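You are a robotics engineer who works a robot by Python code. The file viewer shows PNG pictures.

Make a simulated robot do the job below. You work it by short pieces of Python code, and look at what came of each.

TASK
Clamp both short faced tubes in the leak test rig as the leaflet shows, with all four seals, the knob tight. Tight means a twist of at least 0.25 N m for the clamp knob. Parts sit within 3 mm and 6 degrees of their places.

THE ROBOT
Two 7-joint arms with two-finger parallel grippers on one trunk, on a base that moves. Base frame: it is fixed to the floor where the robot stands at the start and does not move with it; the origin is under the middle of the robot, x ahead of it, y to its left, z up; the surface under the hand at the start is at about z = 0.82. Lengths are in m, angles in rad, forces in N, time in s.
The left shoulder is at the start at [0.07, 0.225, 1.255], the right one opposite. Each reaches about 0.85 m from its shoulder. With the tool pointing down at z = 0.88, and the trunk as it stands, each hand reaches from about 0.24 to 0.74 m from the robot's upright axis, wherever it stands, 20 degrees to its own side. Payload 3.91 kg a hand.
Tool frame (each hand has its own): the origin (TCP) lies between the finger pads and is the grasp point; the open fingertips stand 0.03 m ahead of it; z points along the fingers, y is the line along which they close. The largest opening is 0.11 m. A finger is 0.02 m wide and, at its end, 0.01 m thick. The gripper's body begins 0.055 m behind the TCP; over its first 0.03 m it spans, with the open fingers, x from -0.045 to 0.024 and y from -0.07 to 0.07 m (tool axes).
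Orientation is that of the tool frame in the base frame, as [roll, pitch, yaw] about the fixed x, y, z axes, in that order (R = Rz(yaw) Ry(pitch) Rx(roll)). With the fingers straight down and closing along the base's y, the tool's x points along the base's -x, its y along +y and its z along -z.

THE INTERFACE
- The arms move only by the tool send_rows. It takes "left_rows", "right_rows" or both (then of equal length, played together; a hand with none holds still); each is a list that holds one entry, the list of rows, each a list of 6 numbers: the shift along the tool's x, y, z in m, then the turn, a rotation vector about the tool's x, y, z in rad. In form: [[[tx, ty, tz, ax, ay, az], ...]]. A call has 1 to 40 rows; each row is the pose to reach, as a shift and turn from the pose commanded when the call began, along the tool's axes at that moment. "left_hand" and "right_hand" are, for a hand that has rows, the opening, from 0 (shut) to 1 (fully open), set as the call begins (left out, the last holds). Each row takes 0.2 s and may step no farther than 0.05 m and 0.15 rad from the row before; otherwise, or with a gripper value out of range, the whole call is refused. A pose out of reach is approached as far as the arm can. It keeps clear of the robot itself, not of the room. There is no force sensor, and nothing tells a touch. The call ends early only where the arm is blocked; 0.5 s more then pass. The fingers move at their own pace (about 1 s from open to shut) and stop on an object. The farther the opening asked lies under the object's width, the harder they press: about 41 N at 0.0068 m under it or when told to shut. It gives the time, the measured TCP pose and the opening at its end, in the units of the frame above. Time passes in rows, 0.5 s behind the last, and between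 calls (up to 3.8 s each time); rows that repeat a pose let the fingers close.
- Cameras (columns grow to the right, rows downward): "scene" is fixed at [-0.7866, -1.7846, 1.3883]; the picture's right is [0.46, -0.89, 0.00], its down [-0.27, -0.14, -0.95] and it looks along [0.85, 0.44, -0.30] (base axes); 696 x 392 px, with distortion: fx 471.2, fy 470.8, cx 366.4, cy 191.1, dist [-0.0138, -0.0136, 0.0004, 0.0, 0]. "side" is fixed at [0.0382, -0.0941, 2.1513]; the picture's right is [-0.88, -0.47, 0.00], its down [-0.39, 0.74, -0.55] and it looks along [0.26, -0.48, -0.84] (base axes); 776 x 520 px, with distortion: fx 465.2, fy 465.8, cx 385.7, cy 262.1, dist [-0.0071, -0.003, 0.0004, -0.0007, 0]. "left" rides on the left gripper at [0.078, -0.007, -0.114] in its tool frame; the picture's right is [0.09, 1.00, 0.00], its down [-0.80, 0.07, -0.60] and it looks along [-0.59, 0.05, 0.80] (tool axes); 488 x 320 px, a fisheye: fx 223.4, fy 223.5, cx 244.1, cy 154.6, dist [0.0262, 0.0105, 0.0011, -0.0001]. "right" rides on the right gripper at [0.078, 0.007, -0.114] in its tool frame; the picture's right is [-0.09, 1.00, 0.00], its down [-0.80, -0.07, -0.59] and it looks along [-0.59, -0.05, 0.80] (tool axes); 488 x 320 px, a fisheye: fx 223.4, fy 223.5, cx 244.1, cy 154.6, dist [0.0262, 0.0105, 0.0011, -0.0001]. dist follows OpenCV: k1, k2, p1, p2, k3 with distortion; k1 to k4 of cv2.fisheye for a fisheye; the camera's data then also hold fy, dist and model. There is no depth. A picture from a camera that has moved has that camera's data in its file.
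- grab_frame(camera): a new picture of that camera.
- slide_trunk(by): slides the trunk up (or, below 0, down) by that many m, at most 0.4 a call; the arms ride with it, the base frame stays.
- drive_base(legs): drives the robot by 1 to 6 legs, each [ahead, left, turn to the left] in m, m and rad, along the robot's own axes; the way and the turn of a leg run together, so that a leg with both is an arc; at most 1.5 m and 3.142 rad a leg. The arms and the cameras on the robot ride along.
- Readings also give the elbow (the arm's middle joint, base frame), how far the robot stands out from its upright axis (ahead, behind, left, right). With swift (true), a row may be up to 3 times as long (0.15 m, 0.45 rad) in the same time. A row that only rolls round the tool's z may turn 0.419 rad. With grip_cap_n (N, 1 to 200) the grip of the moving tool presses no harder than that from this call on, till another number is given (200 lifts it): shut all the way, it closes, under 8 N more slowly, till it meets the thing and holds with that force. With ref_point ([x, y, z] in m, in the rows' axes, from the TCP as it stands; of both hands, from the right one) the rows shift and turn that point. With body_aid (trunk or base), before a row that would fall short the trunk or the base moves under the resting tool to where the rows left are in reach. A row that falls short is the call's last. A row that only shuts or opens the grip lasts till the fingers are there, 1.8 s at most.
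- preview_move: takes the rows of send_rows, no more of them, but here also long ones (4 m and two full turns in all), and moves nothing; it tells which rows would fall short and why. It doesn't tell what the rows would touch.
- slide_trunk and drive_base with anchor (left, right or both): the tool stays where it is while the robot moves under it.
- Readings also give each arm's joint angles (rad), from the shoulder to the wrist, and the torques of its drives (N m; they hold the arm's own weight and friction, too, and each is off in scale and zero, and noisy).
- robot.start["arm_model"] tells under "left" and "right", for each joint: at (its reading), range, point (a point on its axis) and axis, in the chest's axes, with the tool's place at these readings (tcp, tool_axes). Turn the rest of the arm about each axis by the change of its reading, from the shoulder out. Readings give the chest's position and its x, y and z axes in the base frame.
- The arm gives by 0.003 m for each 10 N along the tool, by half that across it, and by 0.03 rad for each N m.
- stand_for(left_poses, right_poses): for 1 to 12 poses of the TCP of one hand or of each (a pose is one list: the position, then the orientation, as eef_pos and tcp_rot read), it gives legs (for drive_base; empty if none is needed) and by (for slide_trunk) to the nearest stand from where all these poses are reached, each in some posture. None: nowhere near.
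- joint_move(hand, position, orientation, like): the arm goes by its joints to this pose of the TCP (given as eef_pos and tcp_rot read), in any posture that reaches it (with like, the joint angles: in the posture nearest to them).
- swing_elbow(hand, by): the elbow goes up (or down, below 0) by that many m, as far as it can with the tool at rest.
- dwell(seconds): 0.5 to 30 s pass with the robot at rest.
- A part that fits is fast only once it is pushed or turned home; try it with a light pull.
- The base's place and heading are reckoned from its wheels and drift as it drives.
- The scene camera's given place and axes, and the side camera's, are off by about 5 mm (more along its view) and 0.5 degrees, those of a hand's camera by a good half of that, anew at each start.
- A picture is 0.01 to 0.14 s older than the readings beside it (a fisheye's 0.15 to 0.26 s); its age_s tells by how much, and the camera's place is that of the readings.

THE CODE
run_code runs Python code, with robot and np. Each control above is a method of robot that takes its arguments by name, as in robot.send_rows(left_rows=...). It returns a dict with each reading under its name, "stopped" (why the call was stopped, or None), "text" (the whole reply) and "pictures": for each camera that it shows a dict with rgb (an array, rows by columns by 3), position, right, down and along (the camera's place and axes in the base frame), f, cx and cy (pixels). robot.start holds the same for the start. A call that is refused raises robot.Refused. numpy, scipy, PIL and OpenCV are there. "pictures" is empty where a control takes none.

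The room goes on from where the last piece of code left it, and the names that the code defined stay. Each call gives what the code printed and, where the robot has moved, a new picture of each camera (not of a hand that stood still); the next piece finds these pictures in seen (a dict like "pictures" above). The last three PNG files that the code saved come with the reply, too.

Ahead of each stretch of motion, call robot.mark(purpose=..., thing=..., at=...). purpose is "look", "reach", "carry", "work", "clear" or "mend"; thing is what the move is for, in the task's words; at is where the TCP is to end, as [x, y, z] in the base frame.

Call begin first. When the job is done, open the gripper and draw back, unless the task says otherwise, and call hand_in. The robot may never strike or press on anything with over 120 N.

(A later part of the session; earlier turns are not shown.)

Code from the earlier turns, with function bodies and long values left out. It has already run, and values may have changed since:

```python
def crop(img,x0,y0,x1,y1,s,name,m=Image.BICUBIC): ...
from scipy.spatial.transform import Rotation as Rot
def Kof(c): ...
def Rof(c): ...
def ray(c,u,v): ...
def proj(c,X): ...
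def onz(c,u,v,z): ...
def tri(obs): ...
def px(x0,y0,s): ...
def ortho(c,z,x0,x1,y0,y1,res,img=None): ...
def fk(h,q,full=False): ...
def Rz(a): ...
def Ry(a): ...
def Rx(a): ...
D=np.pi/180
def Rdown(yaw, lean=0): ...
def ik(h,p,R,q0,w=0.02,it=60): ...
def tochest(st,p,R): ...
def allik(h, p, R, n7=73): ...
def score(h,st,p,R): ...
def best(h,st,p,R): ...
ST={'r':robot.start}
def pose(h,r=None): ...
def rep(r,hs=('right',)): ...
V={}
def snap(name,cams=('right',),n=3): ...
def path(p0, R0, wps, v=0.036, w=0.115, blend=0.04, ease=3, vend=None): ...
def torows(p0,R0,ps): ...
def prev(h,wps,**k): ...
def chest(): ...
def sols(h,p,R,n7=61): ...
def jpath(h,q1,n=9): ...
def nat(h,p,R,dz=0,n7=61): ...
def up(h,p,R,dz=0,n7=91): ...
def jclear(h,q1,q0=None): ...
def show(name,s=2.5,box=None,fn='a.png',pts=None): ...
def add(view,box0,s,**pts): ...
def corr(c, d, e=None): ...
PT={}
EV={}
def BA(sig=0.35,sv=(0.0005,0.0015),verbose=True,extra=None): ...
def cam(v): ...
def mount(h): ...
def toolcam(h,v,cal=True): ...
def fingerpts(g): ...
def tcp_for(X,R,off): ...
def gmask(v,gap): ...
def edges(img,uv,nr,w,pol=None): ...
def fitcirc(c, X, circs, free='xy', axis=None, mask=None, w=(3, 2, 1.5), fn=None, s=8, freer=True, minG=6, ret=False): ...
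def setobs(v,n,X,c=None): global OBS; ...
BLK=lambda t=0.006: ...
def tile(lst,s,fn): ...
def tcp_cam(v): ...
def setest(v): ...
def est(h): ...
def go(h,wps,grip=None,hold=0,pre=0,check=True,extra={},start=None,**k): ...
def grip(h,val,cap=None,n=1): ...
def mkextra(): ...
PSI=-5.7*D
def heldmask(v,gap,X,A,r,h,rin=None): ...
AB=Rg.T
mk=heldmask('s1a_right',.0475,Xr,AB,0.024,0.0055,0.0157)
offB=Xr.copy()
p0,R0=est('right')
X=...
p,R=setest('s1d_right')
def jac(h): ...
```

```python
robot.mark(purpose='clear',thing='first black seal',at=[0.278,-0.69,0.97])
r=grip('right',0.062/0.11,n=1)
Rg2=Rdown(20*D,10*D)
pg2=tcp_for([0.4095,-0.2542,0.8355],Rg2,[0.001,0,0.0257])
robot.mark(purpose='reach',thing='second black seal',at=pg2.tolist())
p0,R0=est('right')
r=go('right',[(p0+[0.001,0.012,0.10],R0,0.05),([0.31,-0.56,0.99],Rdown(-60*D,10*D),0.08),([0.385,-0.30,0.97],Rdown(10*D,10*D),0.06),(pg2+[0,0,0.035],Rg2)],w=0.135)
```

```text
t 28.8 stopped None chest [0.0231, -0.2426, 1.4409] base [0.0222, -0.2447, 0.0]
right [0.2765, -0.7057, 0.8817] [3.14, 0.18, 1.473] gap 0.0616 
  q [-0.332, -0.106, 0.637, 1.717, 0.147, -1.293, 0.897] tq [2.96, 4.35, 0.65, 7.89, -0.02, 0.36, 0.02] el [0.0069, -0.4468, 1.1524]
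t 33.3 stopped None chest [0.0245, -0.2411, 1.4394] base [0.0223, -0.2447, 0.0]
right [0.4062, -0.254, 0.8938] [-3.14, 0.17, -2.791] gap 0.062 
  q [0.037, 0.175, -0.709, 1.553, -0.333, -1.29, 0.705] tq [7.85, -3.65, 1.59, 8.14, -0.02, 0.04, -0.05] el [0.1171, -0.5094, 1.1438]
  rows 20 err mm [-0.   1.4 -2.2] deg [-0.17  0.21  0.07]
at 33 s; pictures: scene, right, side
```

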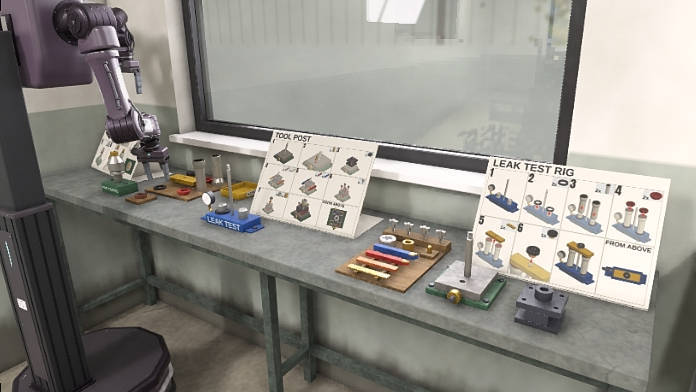

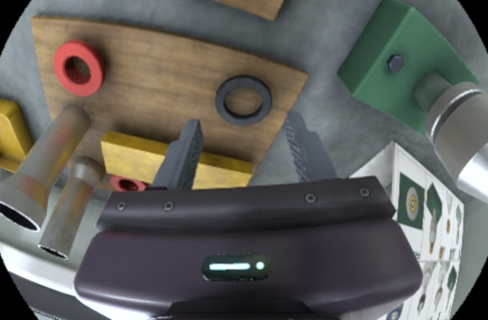

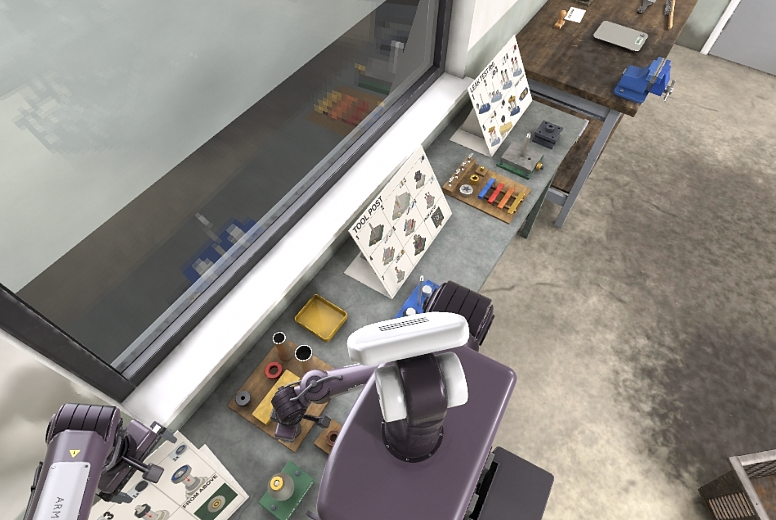

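```python
snap('b2a',('right',)); show('b2a_right',4,(70,0,420,200),'a.png')
X,_=fitcirc(cam('b2a_right'),PT['blk2'],BLK(0.0055),mask=gmask('b2a_right',.062),fn='b.png'); setobs('b2a_right','blk2',X)
```

```text
fit [ 0.409  -0.2514  0.8355] r [23.74 23.74 15.56 15.56] med 0.1 n 126
at 33 s; pictures: a.png, b.png
```

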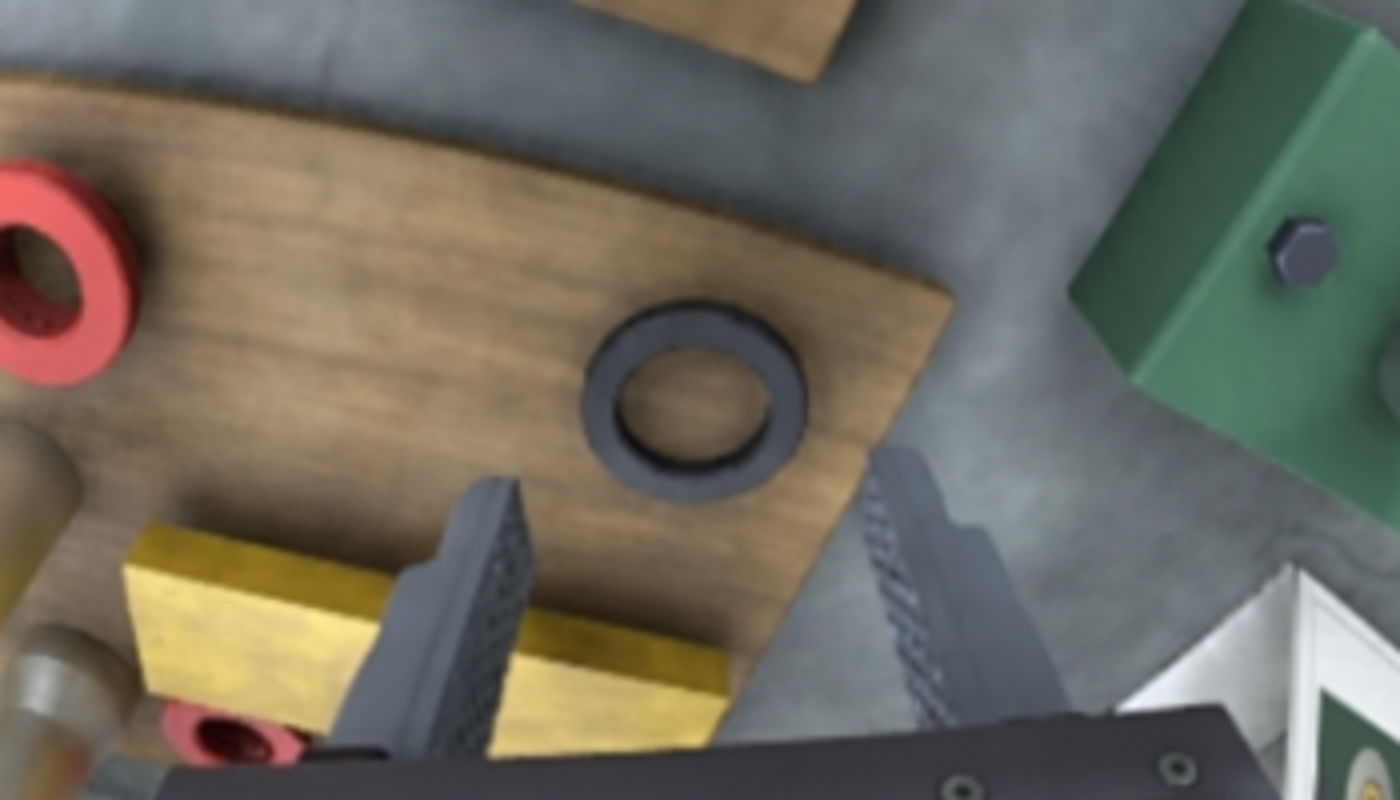

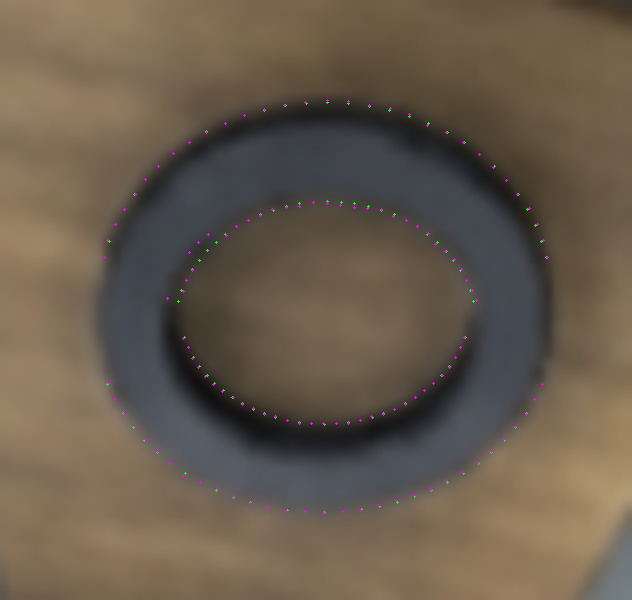

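```python
pc,Rc_=tcp_cam('b2a_right'); print(pc,pose('right')[0])
pg2=tcp_for(X,Rg2,[0.001,0,0.0258])
r=go('right',[(pg2,Rg2)],start=(pc,Rc_),v=0.014,ease=2)
snap('b2b',('right',))
Xr,_=fitcirc(toolcam('right','b2b_right'),offB,[(0,0.0237,'far'),(-0.0055,0.0237,'near'),(0,0.0157,'near'),(-0.0055,0.0157,'far')],axis=AB,free='xyz',freer=False,mask=gmask('b2b_right',.062))
Xr,_=fitcirc(toolcam('right','b2b_right'),offB,BLK(0.0055),axis=AB,mask=gmask('b2b_right',.062))
```

```text
[ 0.4065 -0.253   0.8933] [ 0.4062 -0.254   0.8938]
t 34.5 stopped None chest [0.0245, -0.2414, 1.4394] base [0.0223, -0.2447, 0.0]
right [0.405, -0.253, 0.863] [-3.141, 0.178, -2.792] gap 0.062 
  q [0.068, 0.185, -0.768, 1.449, -0.279, -1.19, 0.705] tq [7.58, -3.63, 1.3, 8.08, 0.17, 0.07, -0.05] el [0.125, -0.5096, 1.1449]
  rows 4 err mm [-0.7 -0.4  1.9] deg [ 0.04 -0.2   0.02]
  fit [ 0.0008 -0.0004  0.0271] r [23.7 23.7 15.7 15.7] med 0.13 n 124
  fit [ 0.0018 -0.0002  0.0252] r [23.41 23.41 15.43 15.43] med 0.11 n 126
at 35 s; pictures: scene, right, side
```

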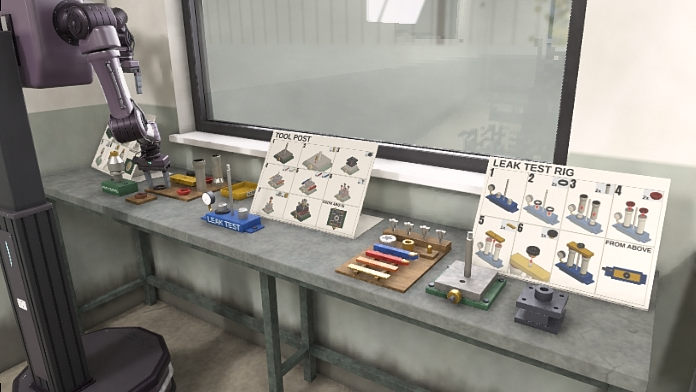

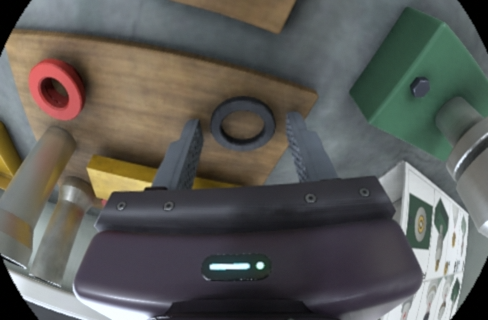

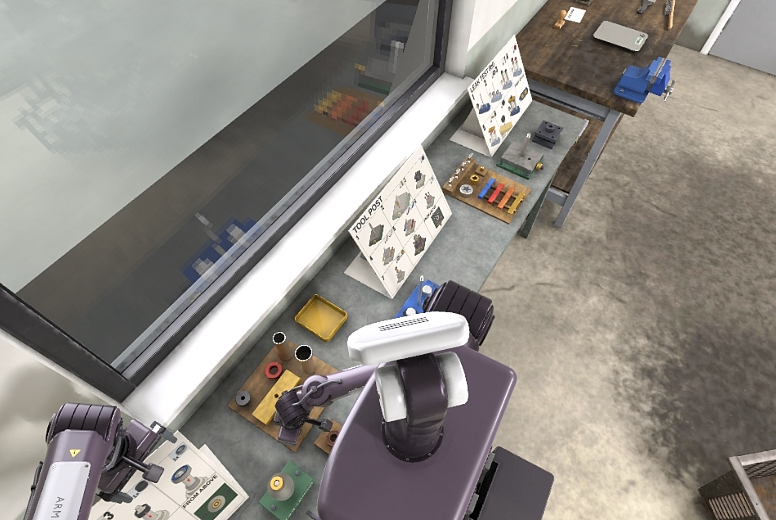

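```python
p0,R0=pose('right'); dn=R0.T@np.array([0,0,-0.0014])
r=robot.send_rows(right_rows=[[list(dn)+[0,0,0]]*4],right_hand=0.0); rep(r)
snap('b2c',('right',)); show('b2c_right',6,(150,50,340,200),'a.png')
AB=pose('right')[1].T
Xr,_=fitcirc(toolcam('right','b2c_right'),[0.001,0,0.026],BLK(0.0055),axis=AB,mask=gmask('b2c_right',.0475))
```

```text
t 35.9 stopped None chest [0.0243, -0.2416, 1.4394] base [0.0223, -0.2447, 0.0]
right [0.406, -0.2533, 0.8604] [3.141, 0.181, -2.796] gap 0.0478 
  q [0.068, 0.187, -0.773, 1.447, -0.274, -1.183, 0.707] tq [7.08, -3.34, 1.51, 7.21, -0.07, -0.14, -0.03] el [0.1242, -0.5081, 1.144]
  fit [-0.0006  0.0001  0.0263] r [24.06 24.06 15.8  15.8 ] med 0.1 n 117
at 36 s; pictures: scene, right, side, a.png
```

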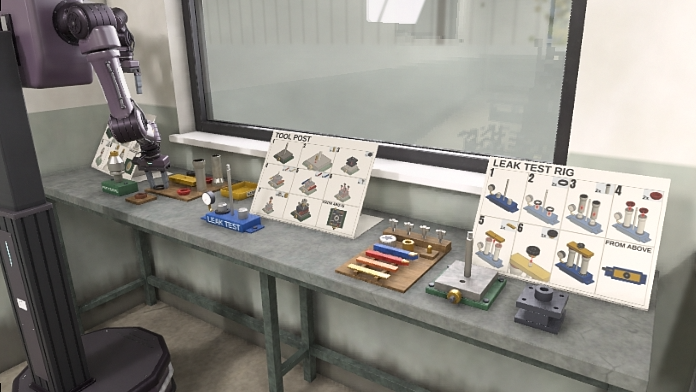

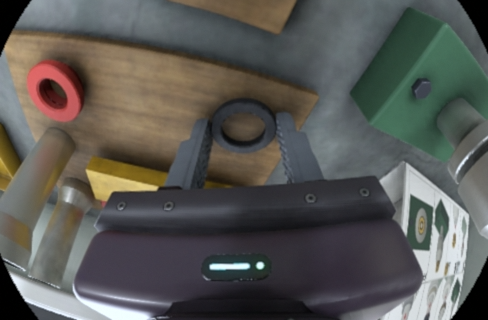

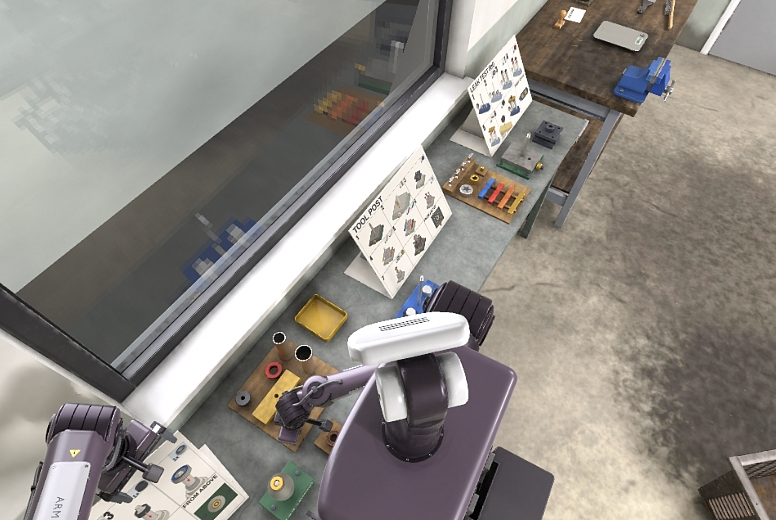

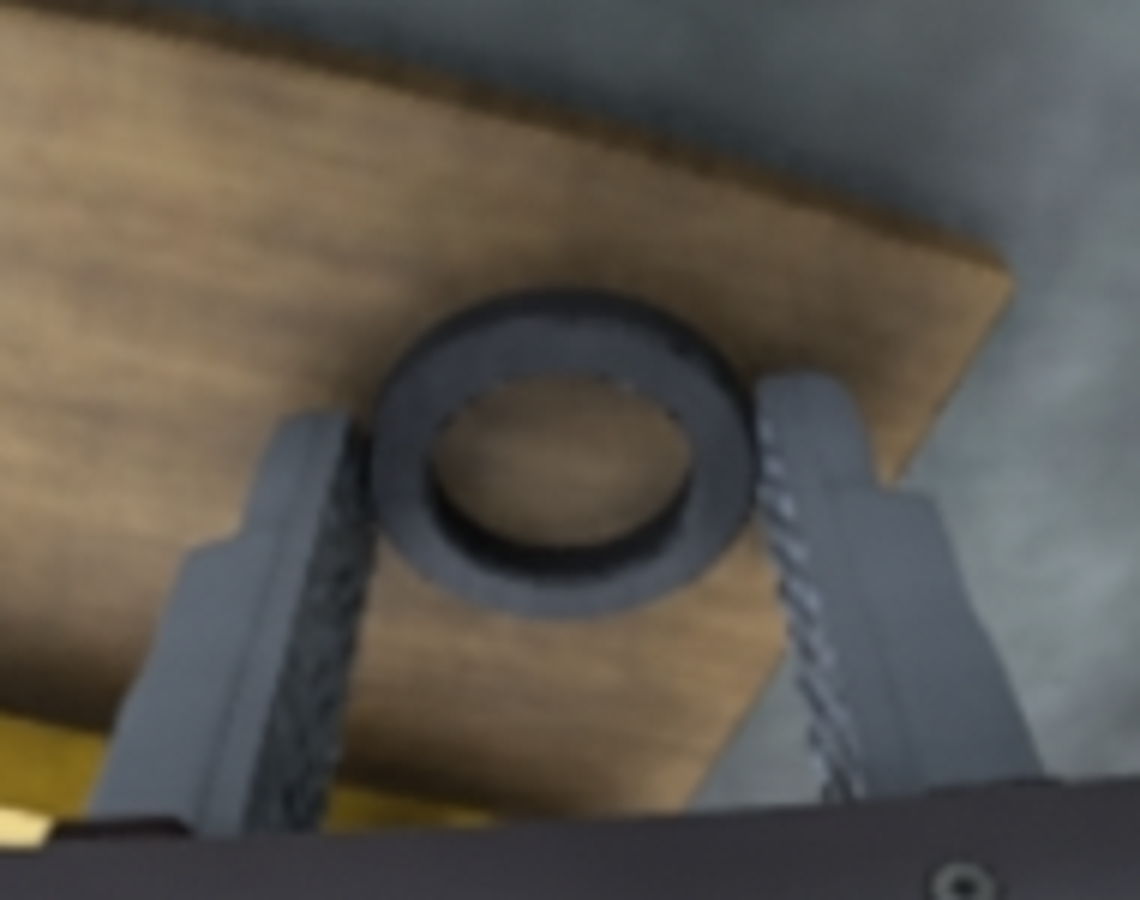

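```python
def cyl(c,r,z0,z1,n=12):
    a=np.arange(n)*2*np.pi/n
    return np.array([[c[0]+r*np.cos(t),c[1]+r*np.sin(t),z] for t in a for z in np.linspace(z0,z1,max(2,int((z1-z0)/0.008)+1))])
def quad(a,b,c,n=25):
    a,b,c=map(np.array,(a,b,c)); return np.array([a+(b-a)*s+(c-a)*t for s in np.linspace(0,1,n) for t in np.linspace(0,1,n)])
OBST={'stud':cyl((0.2718,-0.7545),0.005,0.85,1.019,6),'gauge':cyl((0.2943,-0.632),0.023,0.85,0.906),
'tubeA':cyl((0.4658,-0.422),0.023,0.83,0.948),'tubeB':cyl((0.5508,-0.4267),0.018,0.83,0.948),
'toolleaf':quad((0.359,-0.745,0.826),(0.512,-0.75,1.088),(0.325,-1.165,0.826),35),
'pcleaf':quad((0.42,-0.06,0.826),(0.562,-0.10,1.085),(0.50,0.30,0.826),30),
'pc':np.vstack([cyl((0.332,-0.118),0.033,0.85,0.965),cyl((0.332,-0.118),0.016,0.965,0.985)]),
'sill':np.array([[0.657+0.1*(y+0.045)+dx,y,z] for y in np.arange(-0.9,-0.04,0.01) for z in(0.95,0.965,0.98) for dx in (0,0.02,0.05)]),
'bar':quad((0.464,-0.379,0.856),(0.4745,-0.228,0.856),(0.515,-0.383,0.856),16)}
def gboxes(g,h='right'):
    cy=0.007 if h=='right' else -0.007
    return {'f1':([-.01,g/2,-.055],[.01,g/2+.02,.005]),'f2':([-.01,-g/2-.02,-.055],[.01,-g/2,.005]),
     't1':([-.01,g/2,.005],[.01,g/2+.011,.03]),'t2':([-.01,-g/2-.011,.005],[.01,-g/2,.03]),
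     'body':([-.045,-.07,-.085],[.024,.07,-.055]),'body2':([-.046,-.07,-.11],[.035,.07,-.085]),
     'cam':([.03,cy-.022,-.15],[.112,cy+.022,-.095]),'wrist':([-.045,-.045,-.16],[.045,.045,-.11]),'j6':([-.05,-.05,-.24],[.05,.05,-.16])}
def clear(ps,g,h='right',skip=(),held=None,lim=0.035):
    B=gboxes(g,h); out={}
    if held: B['held']=held
    for k,X in OBST.items():
        if k in skip: continue
        for i,(p,R) in enumerate(ps):
            Y=(X-p)@R
            for b,(lo,hi) in B.items():
                q=np.maximum(np.array(lo)-Y,Y-np.array(hi)); d=(np.linalg.norm(np.maximum(q,0),axis=1)+np.minimum(q.max(1),0)).min()
                if d<out.get(k,(lim,))[0]: out[k]=(round(float(d),3),b,i)
    return out
def plan(h,wps,g,skip=(),held=None,**k):
    p0,R0=est(h); ps=path(p0,R0,wps,**k)
    fine=path(p0,R0,wps,v=0.012,w=0.05,ease=1)
    print(len(ps),'rows;',len(fine),clear(fine,g,h,skip,held),robot.preview_move(**{h+'_rows':[torows(p0,R0,ps)]})['text'])
offB=np.array([0.0,0.0001,0.0254]); RR=Rdown(PSI+90*D,10.2*D)
spR=np.array([0.2670,-0.8017,0.878])
setest('b2c_right'); p0,R0=est('right')
wps=[(p0+[-0.003,0,0.10],R0,0.06),([0.27,-0.50,0.98],Rdown(15*D,8*D),0.08),([0.165,-0.72,0.965],Rdown(25*D,8*D),0.06),([0.19,-0.82,0.955],Rdown(70*D,10*D),0.04),(tcp_for(spR+[0,-0.005,0.035],RR,offB),RR)]
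plan('right',wps,0.048)
```

```text
28 rows; 71 {'stud': (0.018, 'body', 70)} every row is in reach
at 36 s; pictures: scene, side
```

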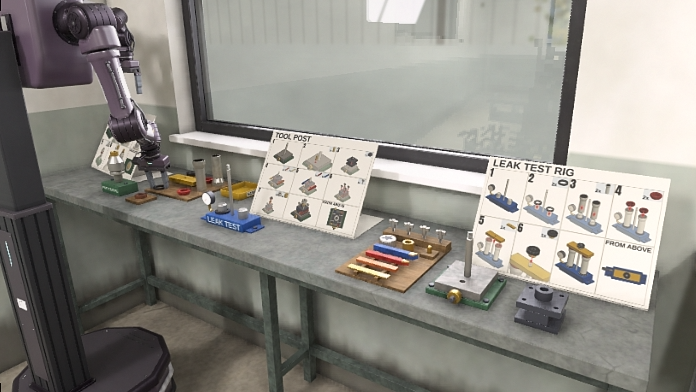

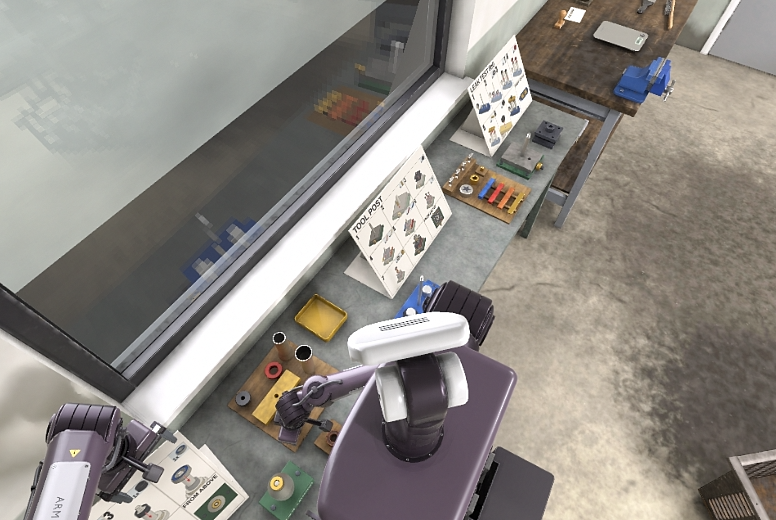

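```python
robot.mark(purpose='carry',thing='second black seal onto the right spigot',at=tcp_for([0.267,-0.8017,0.8555],RR,offB).tolist())
wps=[(p0+[-0.003,0,0.10],R0,0.06),([0.27,-0.50,0.98],Rdown(15*D,8*D),0.08),([0.16,-0.72,0.965],Rdown(25*D,8*D),0.06),([0.19,-0.835,0.955],Rdown(70*D,10*D),0.04),(tcp_for(spR+[0,-0.005,0.03],RR,offB),RR)]
r=go('right',wps)
```

```text
t 43.7 stopped None chest [0.0239, -0.2459, 1.4395] base [0.0223, -0.2447, 0.0]
right [0.2683, -0.8111, 0.9327] [3.139, 0.181, -1.663] gap 0.0476 
  q [0.044, 1.564, -0.995, 1.403, -0.627, 0.309, -0.003] tq [4.21, 17.38, 4.33, -0.32, 0.02, -0.02, 0.03] el [0.1047, -0.7654, 1.4246]
  rows 28 err mm [ 1.6  0.1 -0.3] deg [0.18 0.13 0.44]
at 44 s; pictures: scene, right, side
```

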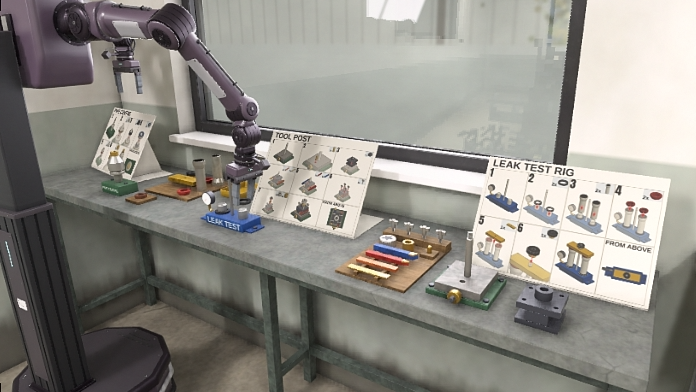

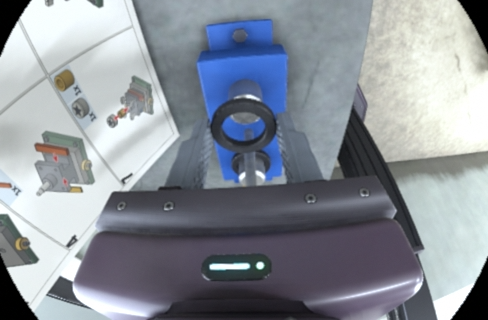

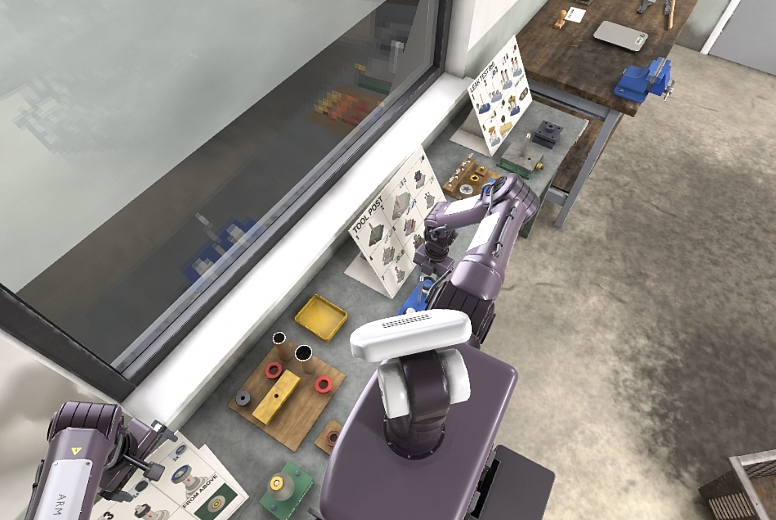

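```python
snap('s2a',('right',)); show('s2a_right',5,(130,20,370,200),'a.png')
Xr,_=fitcirc(toolcam('right','s2a_right'),offB,BLK(0.0055),axis=AB,mask=gmask('s2a_right',.0475))
```

```text
fit [0.0002 0.0001 0.0254] r [23.66 23.66 15.83 15.83] med 0.09 n 119
at 44 s; pictures: a.png
```

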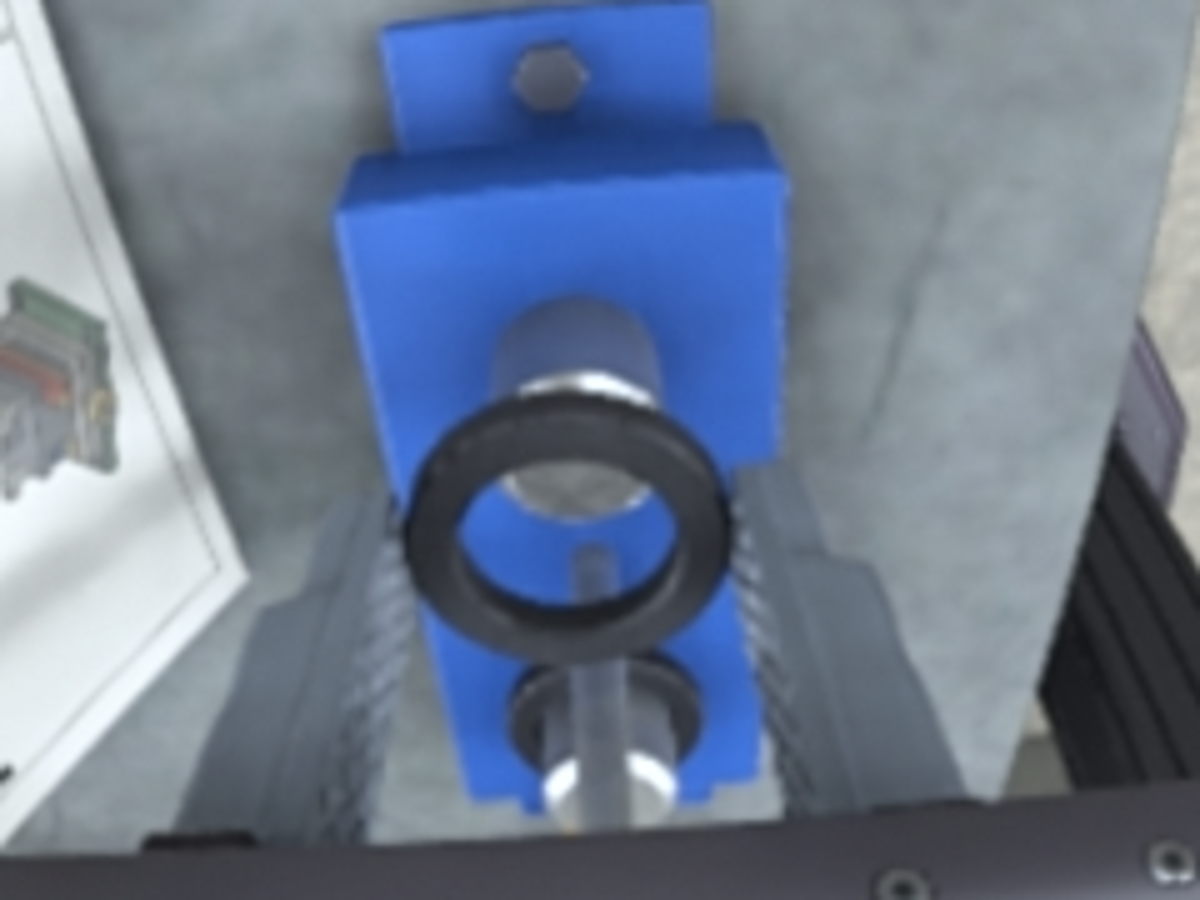

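```python
offB=Xr.copy()
add('s2a_right',(130,20),5,rgFR=(333,214),rgNR=(789,172),rgFL=(468,801),rgNL=(759,778))
mk=heldmask('s2a_right',.0475,Xr,AB,0.024,0.0055,0.0157)
def fitsp(v,n,mk,fn=None,zb=0.849):
    X=PT[n].copy()
    return fitcirc(cam(v),X,[(0,0.0130,(125,235),(-.7,-.7,0)),(zb-X[2],0.0153,'near')],mask=mk,fn=fn,s=14,freer=False)[0]
X=fitsp('s2a_right','spR',mk,'a.png',0.847); setobs('s2a_right','spR',X)
BA(sv=(0.001,0.002),extra=mkextra())
X=fitsp('s2a_right','spR',mk,'a.png',0.849)
p,R=setest('s2a_right'); print(p+R@offB)
```

```text
fit [ 0.2676 -0.8014  0.8768] r [13.  15.3] med 0.22 n 54
cal R [ 0.0937 -1.5702 -1.3909  0.1378  3.4746 -0.4829] +- [0.4 0.4 0.5 2.  1.9 1.5]
b1a_right rms 0.2 max 0.57 [ 0.3  1.   0.2  0.  -0.8  1.2]
b1b_right rms 0.26 max 0.87 [-0.7  0.3  3.   0.1 -0.6 -1.4]
b1c_right rms 0.05 max 0.07 [-0.1 -0.   0.1  0.1  0.  -0.3]
b2a_right rms 0.1 max 0.14 [ 0.3 -1.7 -0.1 -0.8 -0.1 -0.5]
drv_right rms 0.17 max 0.32 [-0.1  0.5  0.5  0.5 -0.3  0.8]
s1a_right rms 0.13 max 0.26 [-0.5 -0.8 -0.7  0.3  0.2 -0.5]
s1b_right rms 0.26 max 0.48 [-0.5  0.3  0.1  0.2  0.9  1.1]
s1d_right rms 0.19 max 0.37 [ 0.1 -0.3 -0.6  0.  -0.3 -0.7]
s2a_right rms 0.18 max 0.39 [ 0.1 -0.2  0.5  0.5 -0.3  0.6]
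start_right rms 0.26 max 0.78 [ 1.6  1.6  0.4 -0.7  1.3 -0.1]
w1_right rms 0.23 max 0.68 [ 1.1  0.5 -1.2  0.4 -0.3 -0.7]
bar1 [ 0.4643 -0.3785  0.855 ] [0.8 0.7 0.8]
bar2 [ 0.4743 -0.2277  0.8553] [0.9 0.7 0.9]
bar3 [ 0.5244 -0.2298  0.8551] [1.  0.8 0.8]
bar4 [ 0.5152 -0.3825  0.8552] [0.9 0.8 0.9]
bd1 [ 0.359  -0.4554  0.8256] [0.6 0.6 0.9]
bd2 [ 0.3727 -0.2056  0.8256] [0.9 1.1 1. ]
blk1 [ 0.4049 -0.3334  0.8356] [0.6 0.6 0.6]
blk2 [ 0.4092 -0.2536  0.8356] [0.7 0.6 0.7]
foot [ 0.5989 -0.1118  0.8238] [2.8 4.  4.4]
hole [ 0.4939 -0.3045  0.8551] [0.8 0.7 0.8]
knob [ 0.5734 -0.2553  0.8537] [1.2 0.8 1.1]
red1 [ 0.3997 -0.397   0.8418] [0.6 0.6 1. ]
red2 [ 0.5505 -0.3637  0.8418] [0.9 0.8 1. ]
rgFL [ 0.3189 -0.6749  0.8465] [0.5 0.5 0.9]
rgFR [ 0.3033 -0.841   0.8466] [0.7 0.8 0.9]
rgNL [ 0.2411 -0.6682  0.8463] [0.6 0.6 0.9]
rgNR [ 0.225  -0.8342  0.8466] [0.7 0.8 0.9]
spL [ 0.2762 -0.7075  0.8768] [0.5 0.7 0.9]
spR [ 0.2677 -0.8011  0.8767] [0.6 0.7 0.9]
studtop [ 0.2728 -0.7526  1.0181] [0.7 1.2 1.2]
tA [ 0.4657 -0.4216  0.9467] [0.6 0.6 0.8]
tB [ 0.5508 -0.4263  0.9467] [0.9 0.8 0.9]
  fit [ 0.2677 -0.8024  0.8767] r [13.  15.3] med 0.21 n 53
[ 0.2689 -0.8069  0.9067]
at 44 s; pictures: a.png
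```

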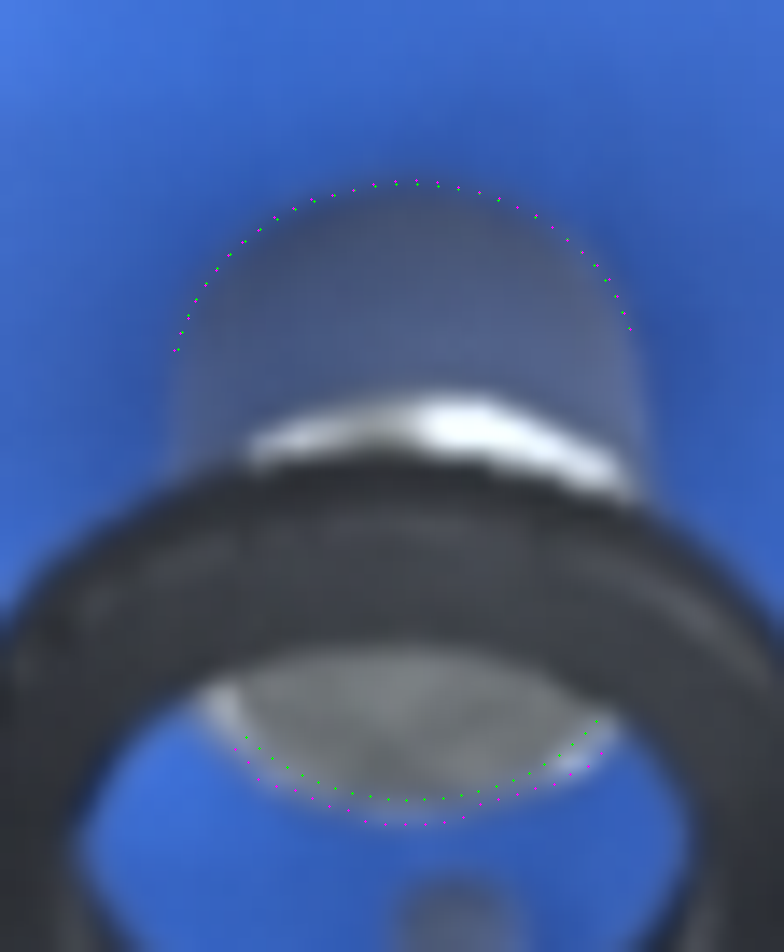

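```python
spR=np.array([0.2677,-0.8012,0.8768])
p0,R0=est('right')
r=go('right',[(tcp_for([spR[0],spR[1],0.885],RR,offB),RR)],v=0.012,ease=2)
snap('s2b',('right',)); show('s2b_right',5,(130,20,370,200),'a.png')
```

```text
t 44.8 stopped None chest [0.0237, -0.2459, 1.4395] base [0.0223, -0.2447, 0.0]
right [0.2679, -0.8061, 0.9119] [3.14, 0.172, -1.673] gap 0.0476 
  q [0.04, 1.503, -0.995, 1.361, -0.62, 0.276, -0.016] tq [4.17, 17.51, 4.14, -0.21, -0.09, 0.02, 0.01] el [0.1016, -0.767, 1.4051]
  rows 3 err mm [ 0.5 -0.7  1.9] deg [-0.33  0.12 -0.14]
at 45 s; pictures: scene, right, side, a.png
```

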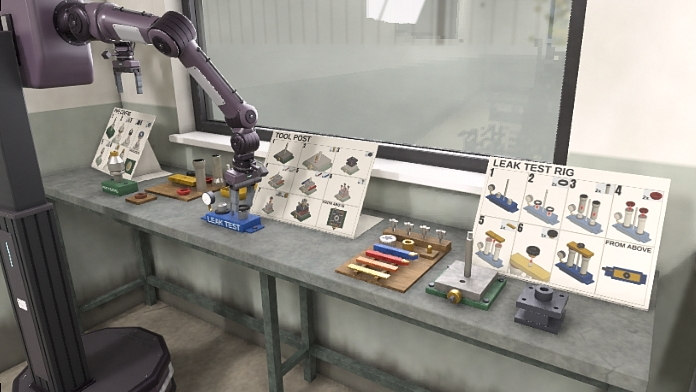

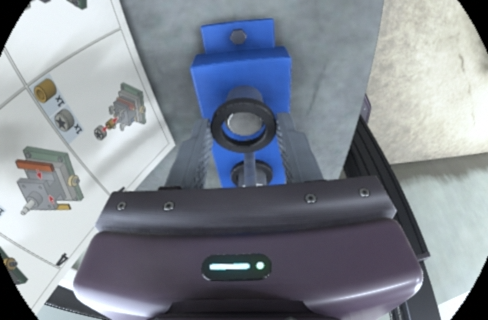

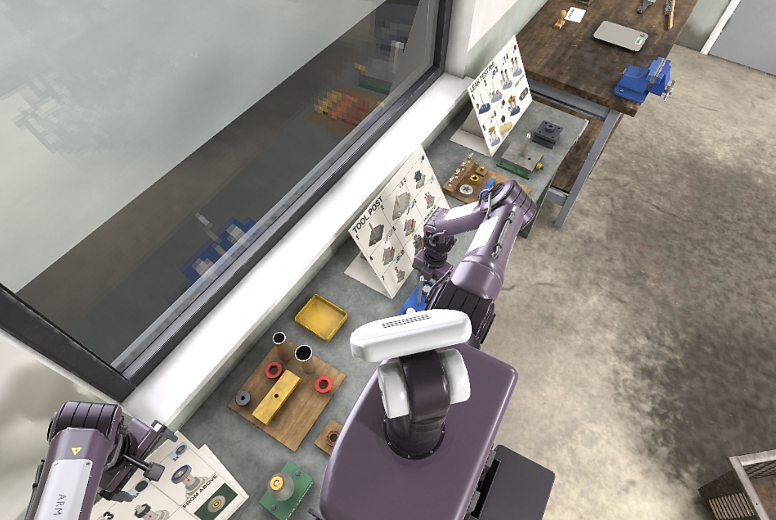

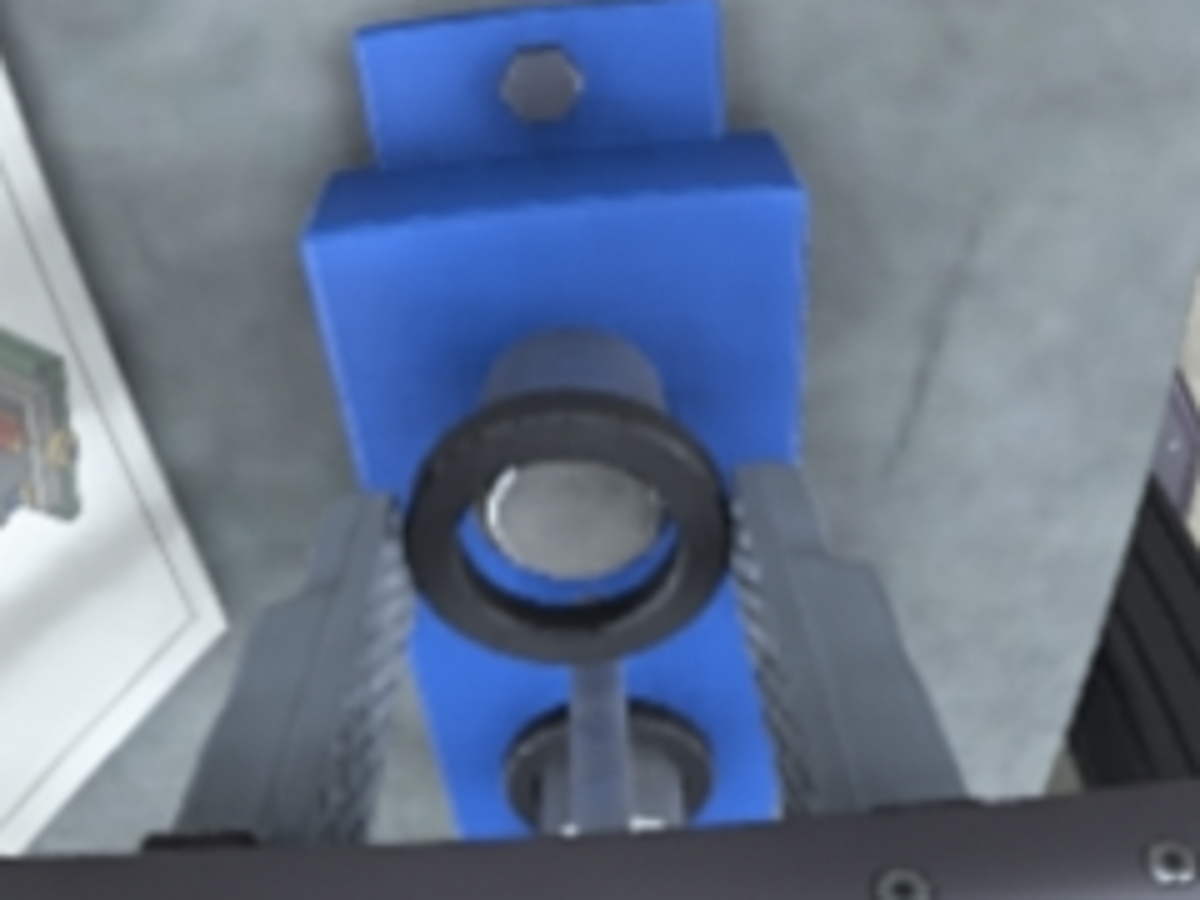

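```python
snap('s2b',('right',))
add('s2b_right',(130,20),5,rgFR=(301,243),rgNR=(806,187))
X=fitsp('s2b_right','spR',mk,None,0.847); setobs('s2b_right','spR',X)
BA(sv=(0.001,0.002),extra=mkextra(),verbose=False)
def tool_ba(v):
    c=V[v]; pc,Rc=tcp_cam(v); e=EV.get(v,np.zeros(6)); t,_=mount(c['cam']); R=Rot.from_rotvec(e[3:]).as_matrix()@Rc
    return c['position']+e[:3]-R@t,R
p0,R0=tool_ba('s2b_right'); print(PT['spR'],p0+R0@offB,EV['s2b_right'])
d=PT['spR'][:2]-(p0+R0@offB)[:2]
if np.linalg.norm(d)<0.003:
    r=go('right',[(tcp_for([*PT['spR'][:2],0.883],R0,offB),R0,0.001),(tcp_for([*PT['spR'][:2],0.8525],R0,offB),R0)],start=(p0,R0),v=0.006,ease=2)
    snap('s2c',('right',)); show('s2c_right',5,(130,20,370,200),'a.png')
    p,R=setest('s2c_right'); print(p+R@offB)
```

```text
fit [ 0.267  -0.8003  0.8767] r [13.  15.3] med 0.19 n 54
[ 0.2676 -0.8009  0.8767] [ 0.2685 -0.8016  0.8863] [ 0.0005 -0.0006  0.0001 -0.0003 -0.0001 -0.0008]
t 46.6 stopped None chest [0.0234, -0.2423, 1.4405] base [0.0222, -0.2447, 0.0]
right [0.2671, -0.8069, 0.8822] [3.138, 0.174, -1.673] gap 0.0478 
  q [0.068, 1.391, -0.997, 1.229, -0.651, 0.269, -0.091] tq [4.32, 11.86, 3.38, -0.2, 0.84, -0.55, -0.01] el [0.1053, -0.7579, 1.3722]
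  rows 7 err mm [-0.2 -1.9  4.7] deg [0.11 0.11 0.05]
[ 0.268  -0.8029  0.8563]
at 47 s; pictures: scene, right, side, a.png
```

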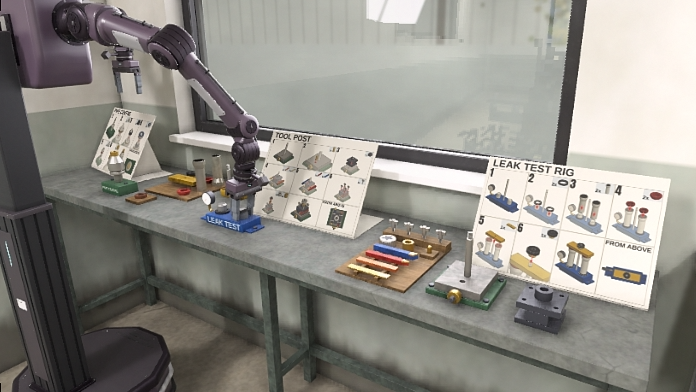

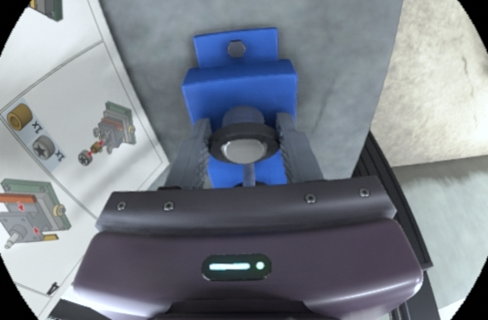

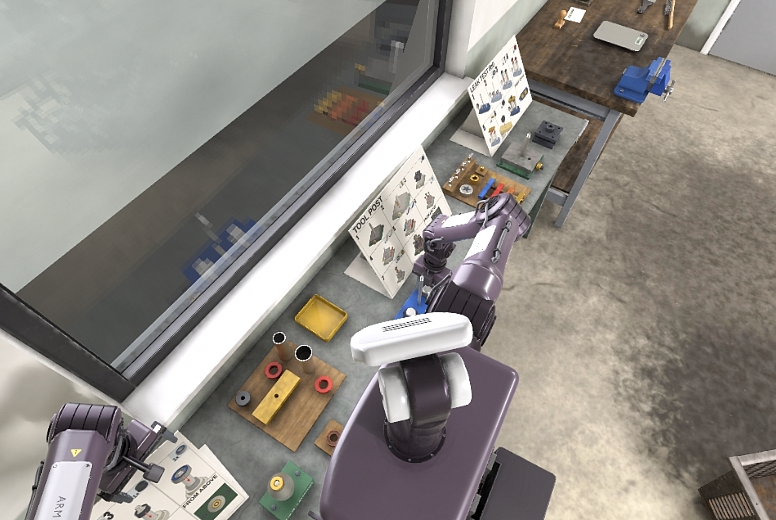

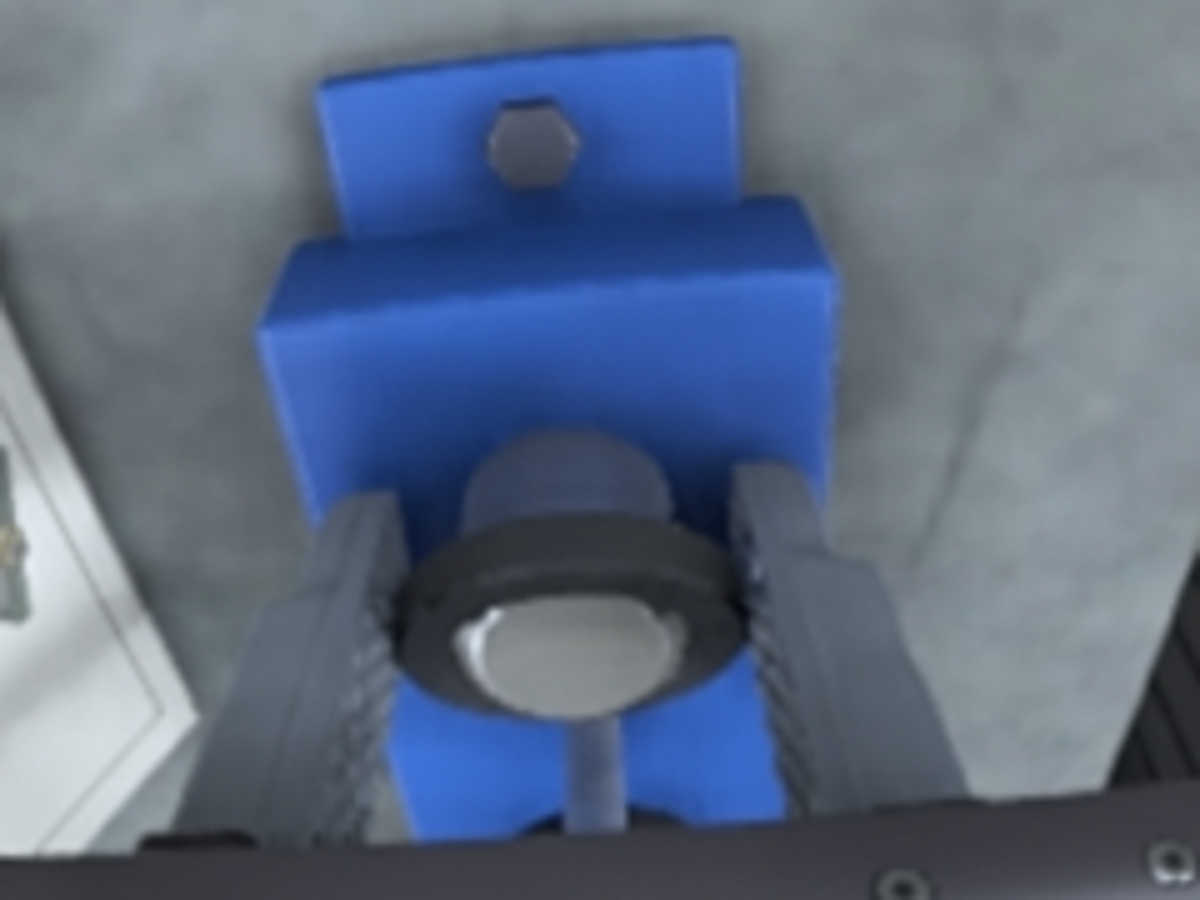

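```python
snap('s2d',('right','scene','side'))
show('s2d_right',10,(195,90,295,180),'a.png'); show('s2d_scene',14,(205,175,270,235),'b.png')
add('s2d_right',(130,20),5,rgFR=(257,328),rgNR=(840,267))
BA(sv=(0.001,0.002),extra=mkextra(),verbose=False)
c=cam('s2d_right'); print(EV['s2d_right'],tool_ba('s2d_right')[0])
ax=tool_ba('s2d_right')[1][:,1]
for tilt in (15,20,25,30):
    A=Rot.from_rotvec(-ax*tilt*D).as_matrix()
    print(tilt,A[:,2]); 
    fitcirc(c,[0.2676,-0.8009,0.8745],[(-0.0055,0.0237,(-60,60)),(0,0.0158,(-55,55)),(0,0.0237,(105,150)),(0,0.0237,(210,255))],axis=A,free='xyz',freer=False,w=(4,3,2),fn='c.png' if tilt==20 else None,s=14)
```

```text
[-0.0007  0.0011  0.0015  0.0009  0.0003  0.0002] [ 0.2676 -0.806   0.8821]
15 [-0.0263 -0.2575  0.9659]
  fit [ 0.2687 -0.8027  0.8713] r [23.7 15.8 23.7 23.7] med 0.65 n 45
20 [-0.0347 -0.3402  0.9397]
  fit [ 0.2689 -0.802   0.8702] r [23.7 15.8 23.7 23.7] med 0.82 n 44
25 [-0.043  -0.4204  0.9063]
  fit [ 0.266  -0.8064  0.8781] r [23.7 15.8 23.7 23.7] med 0.87 n 40
30 [-0.0509 -0.4974  0.866 ]
  fit [ 0.2662 -0.8055  0.8773] r [23.7 15.8 23.7 23.7] med 1.07 n 43
at 47 s; pictures: a.png, b.png, c.png
```

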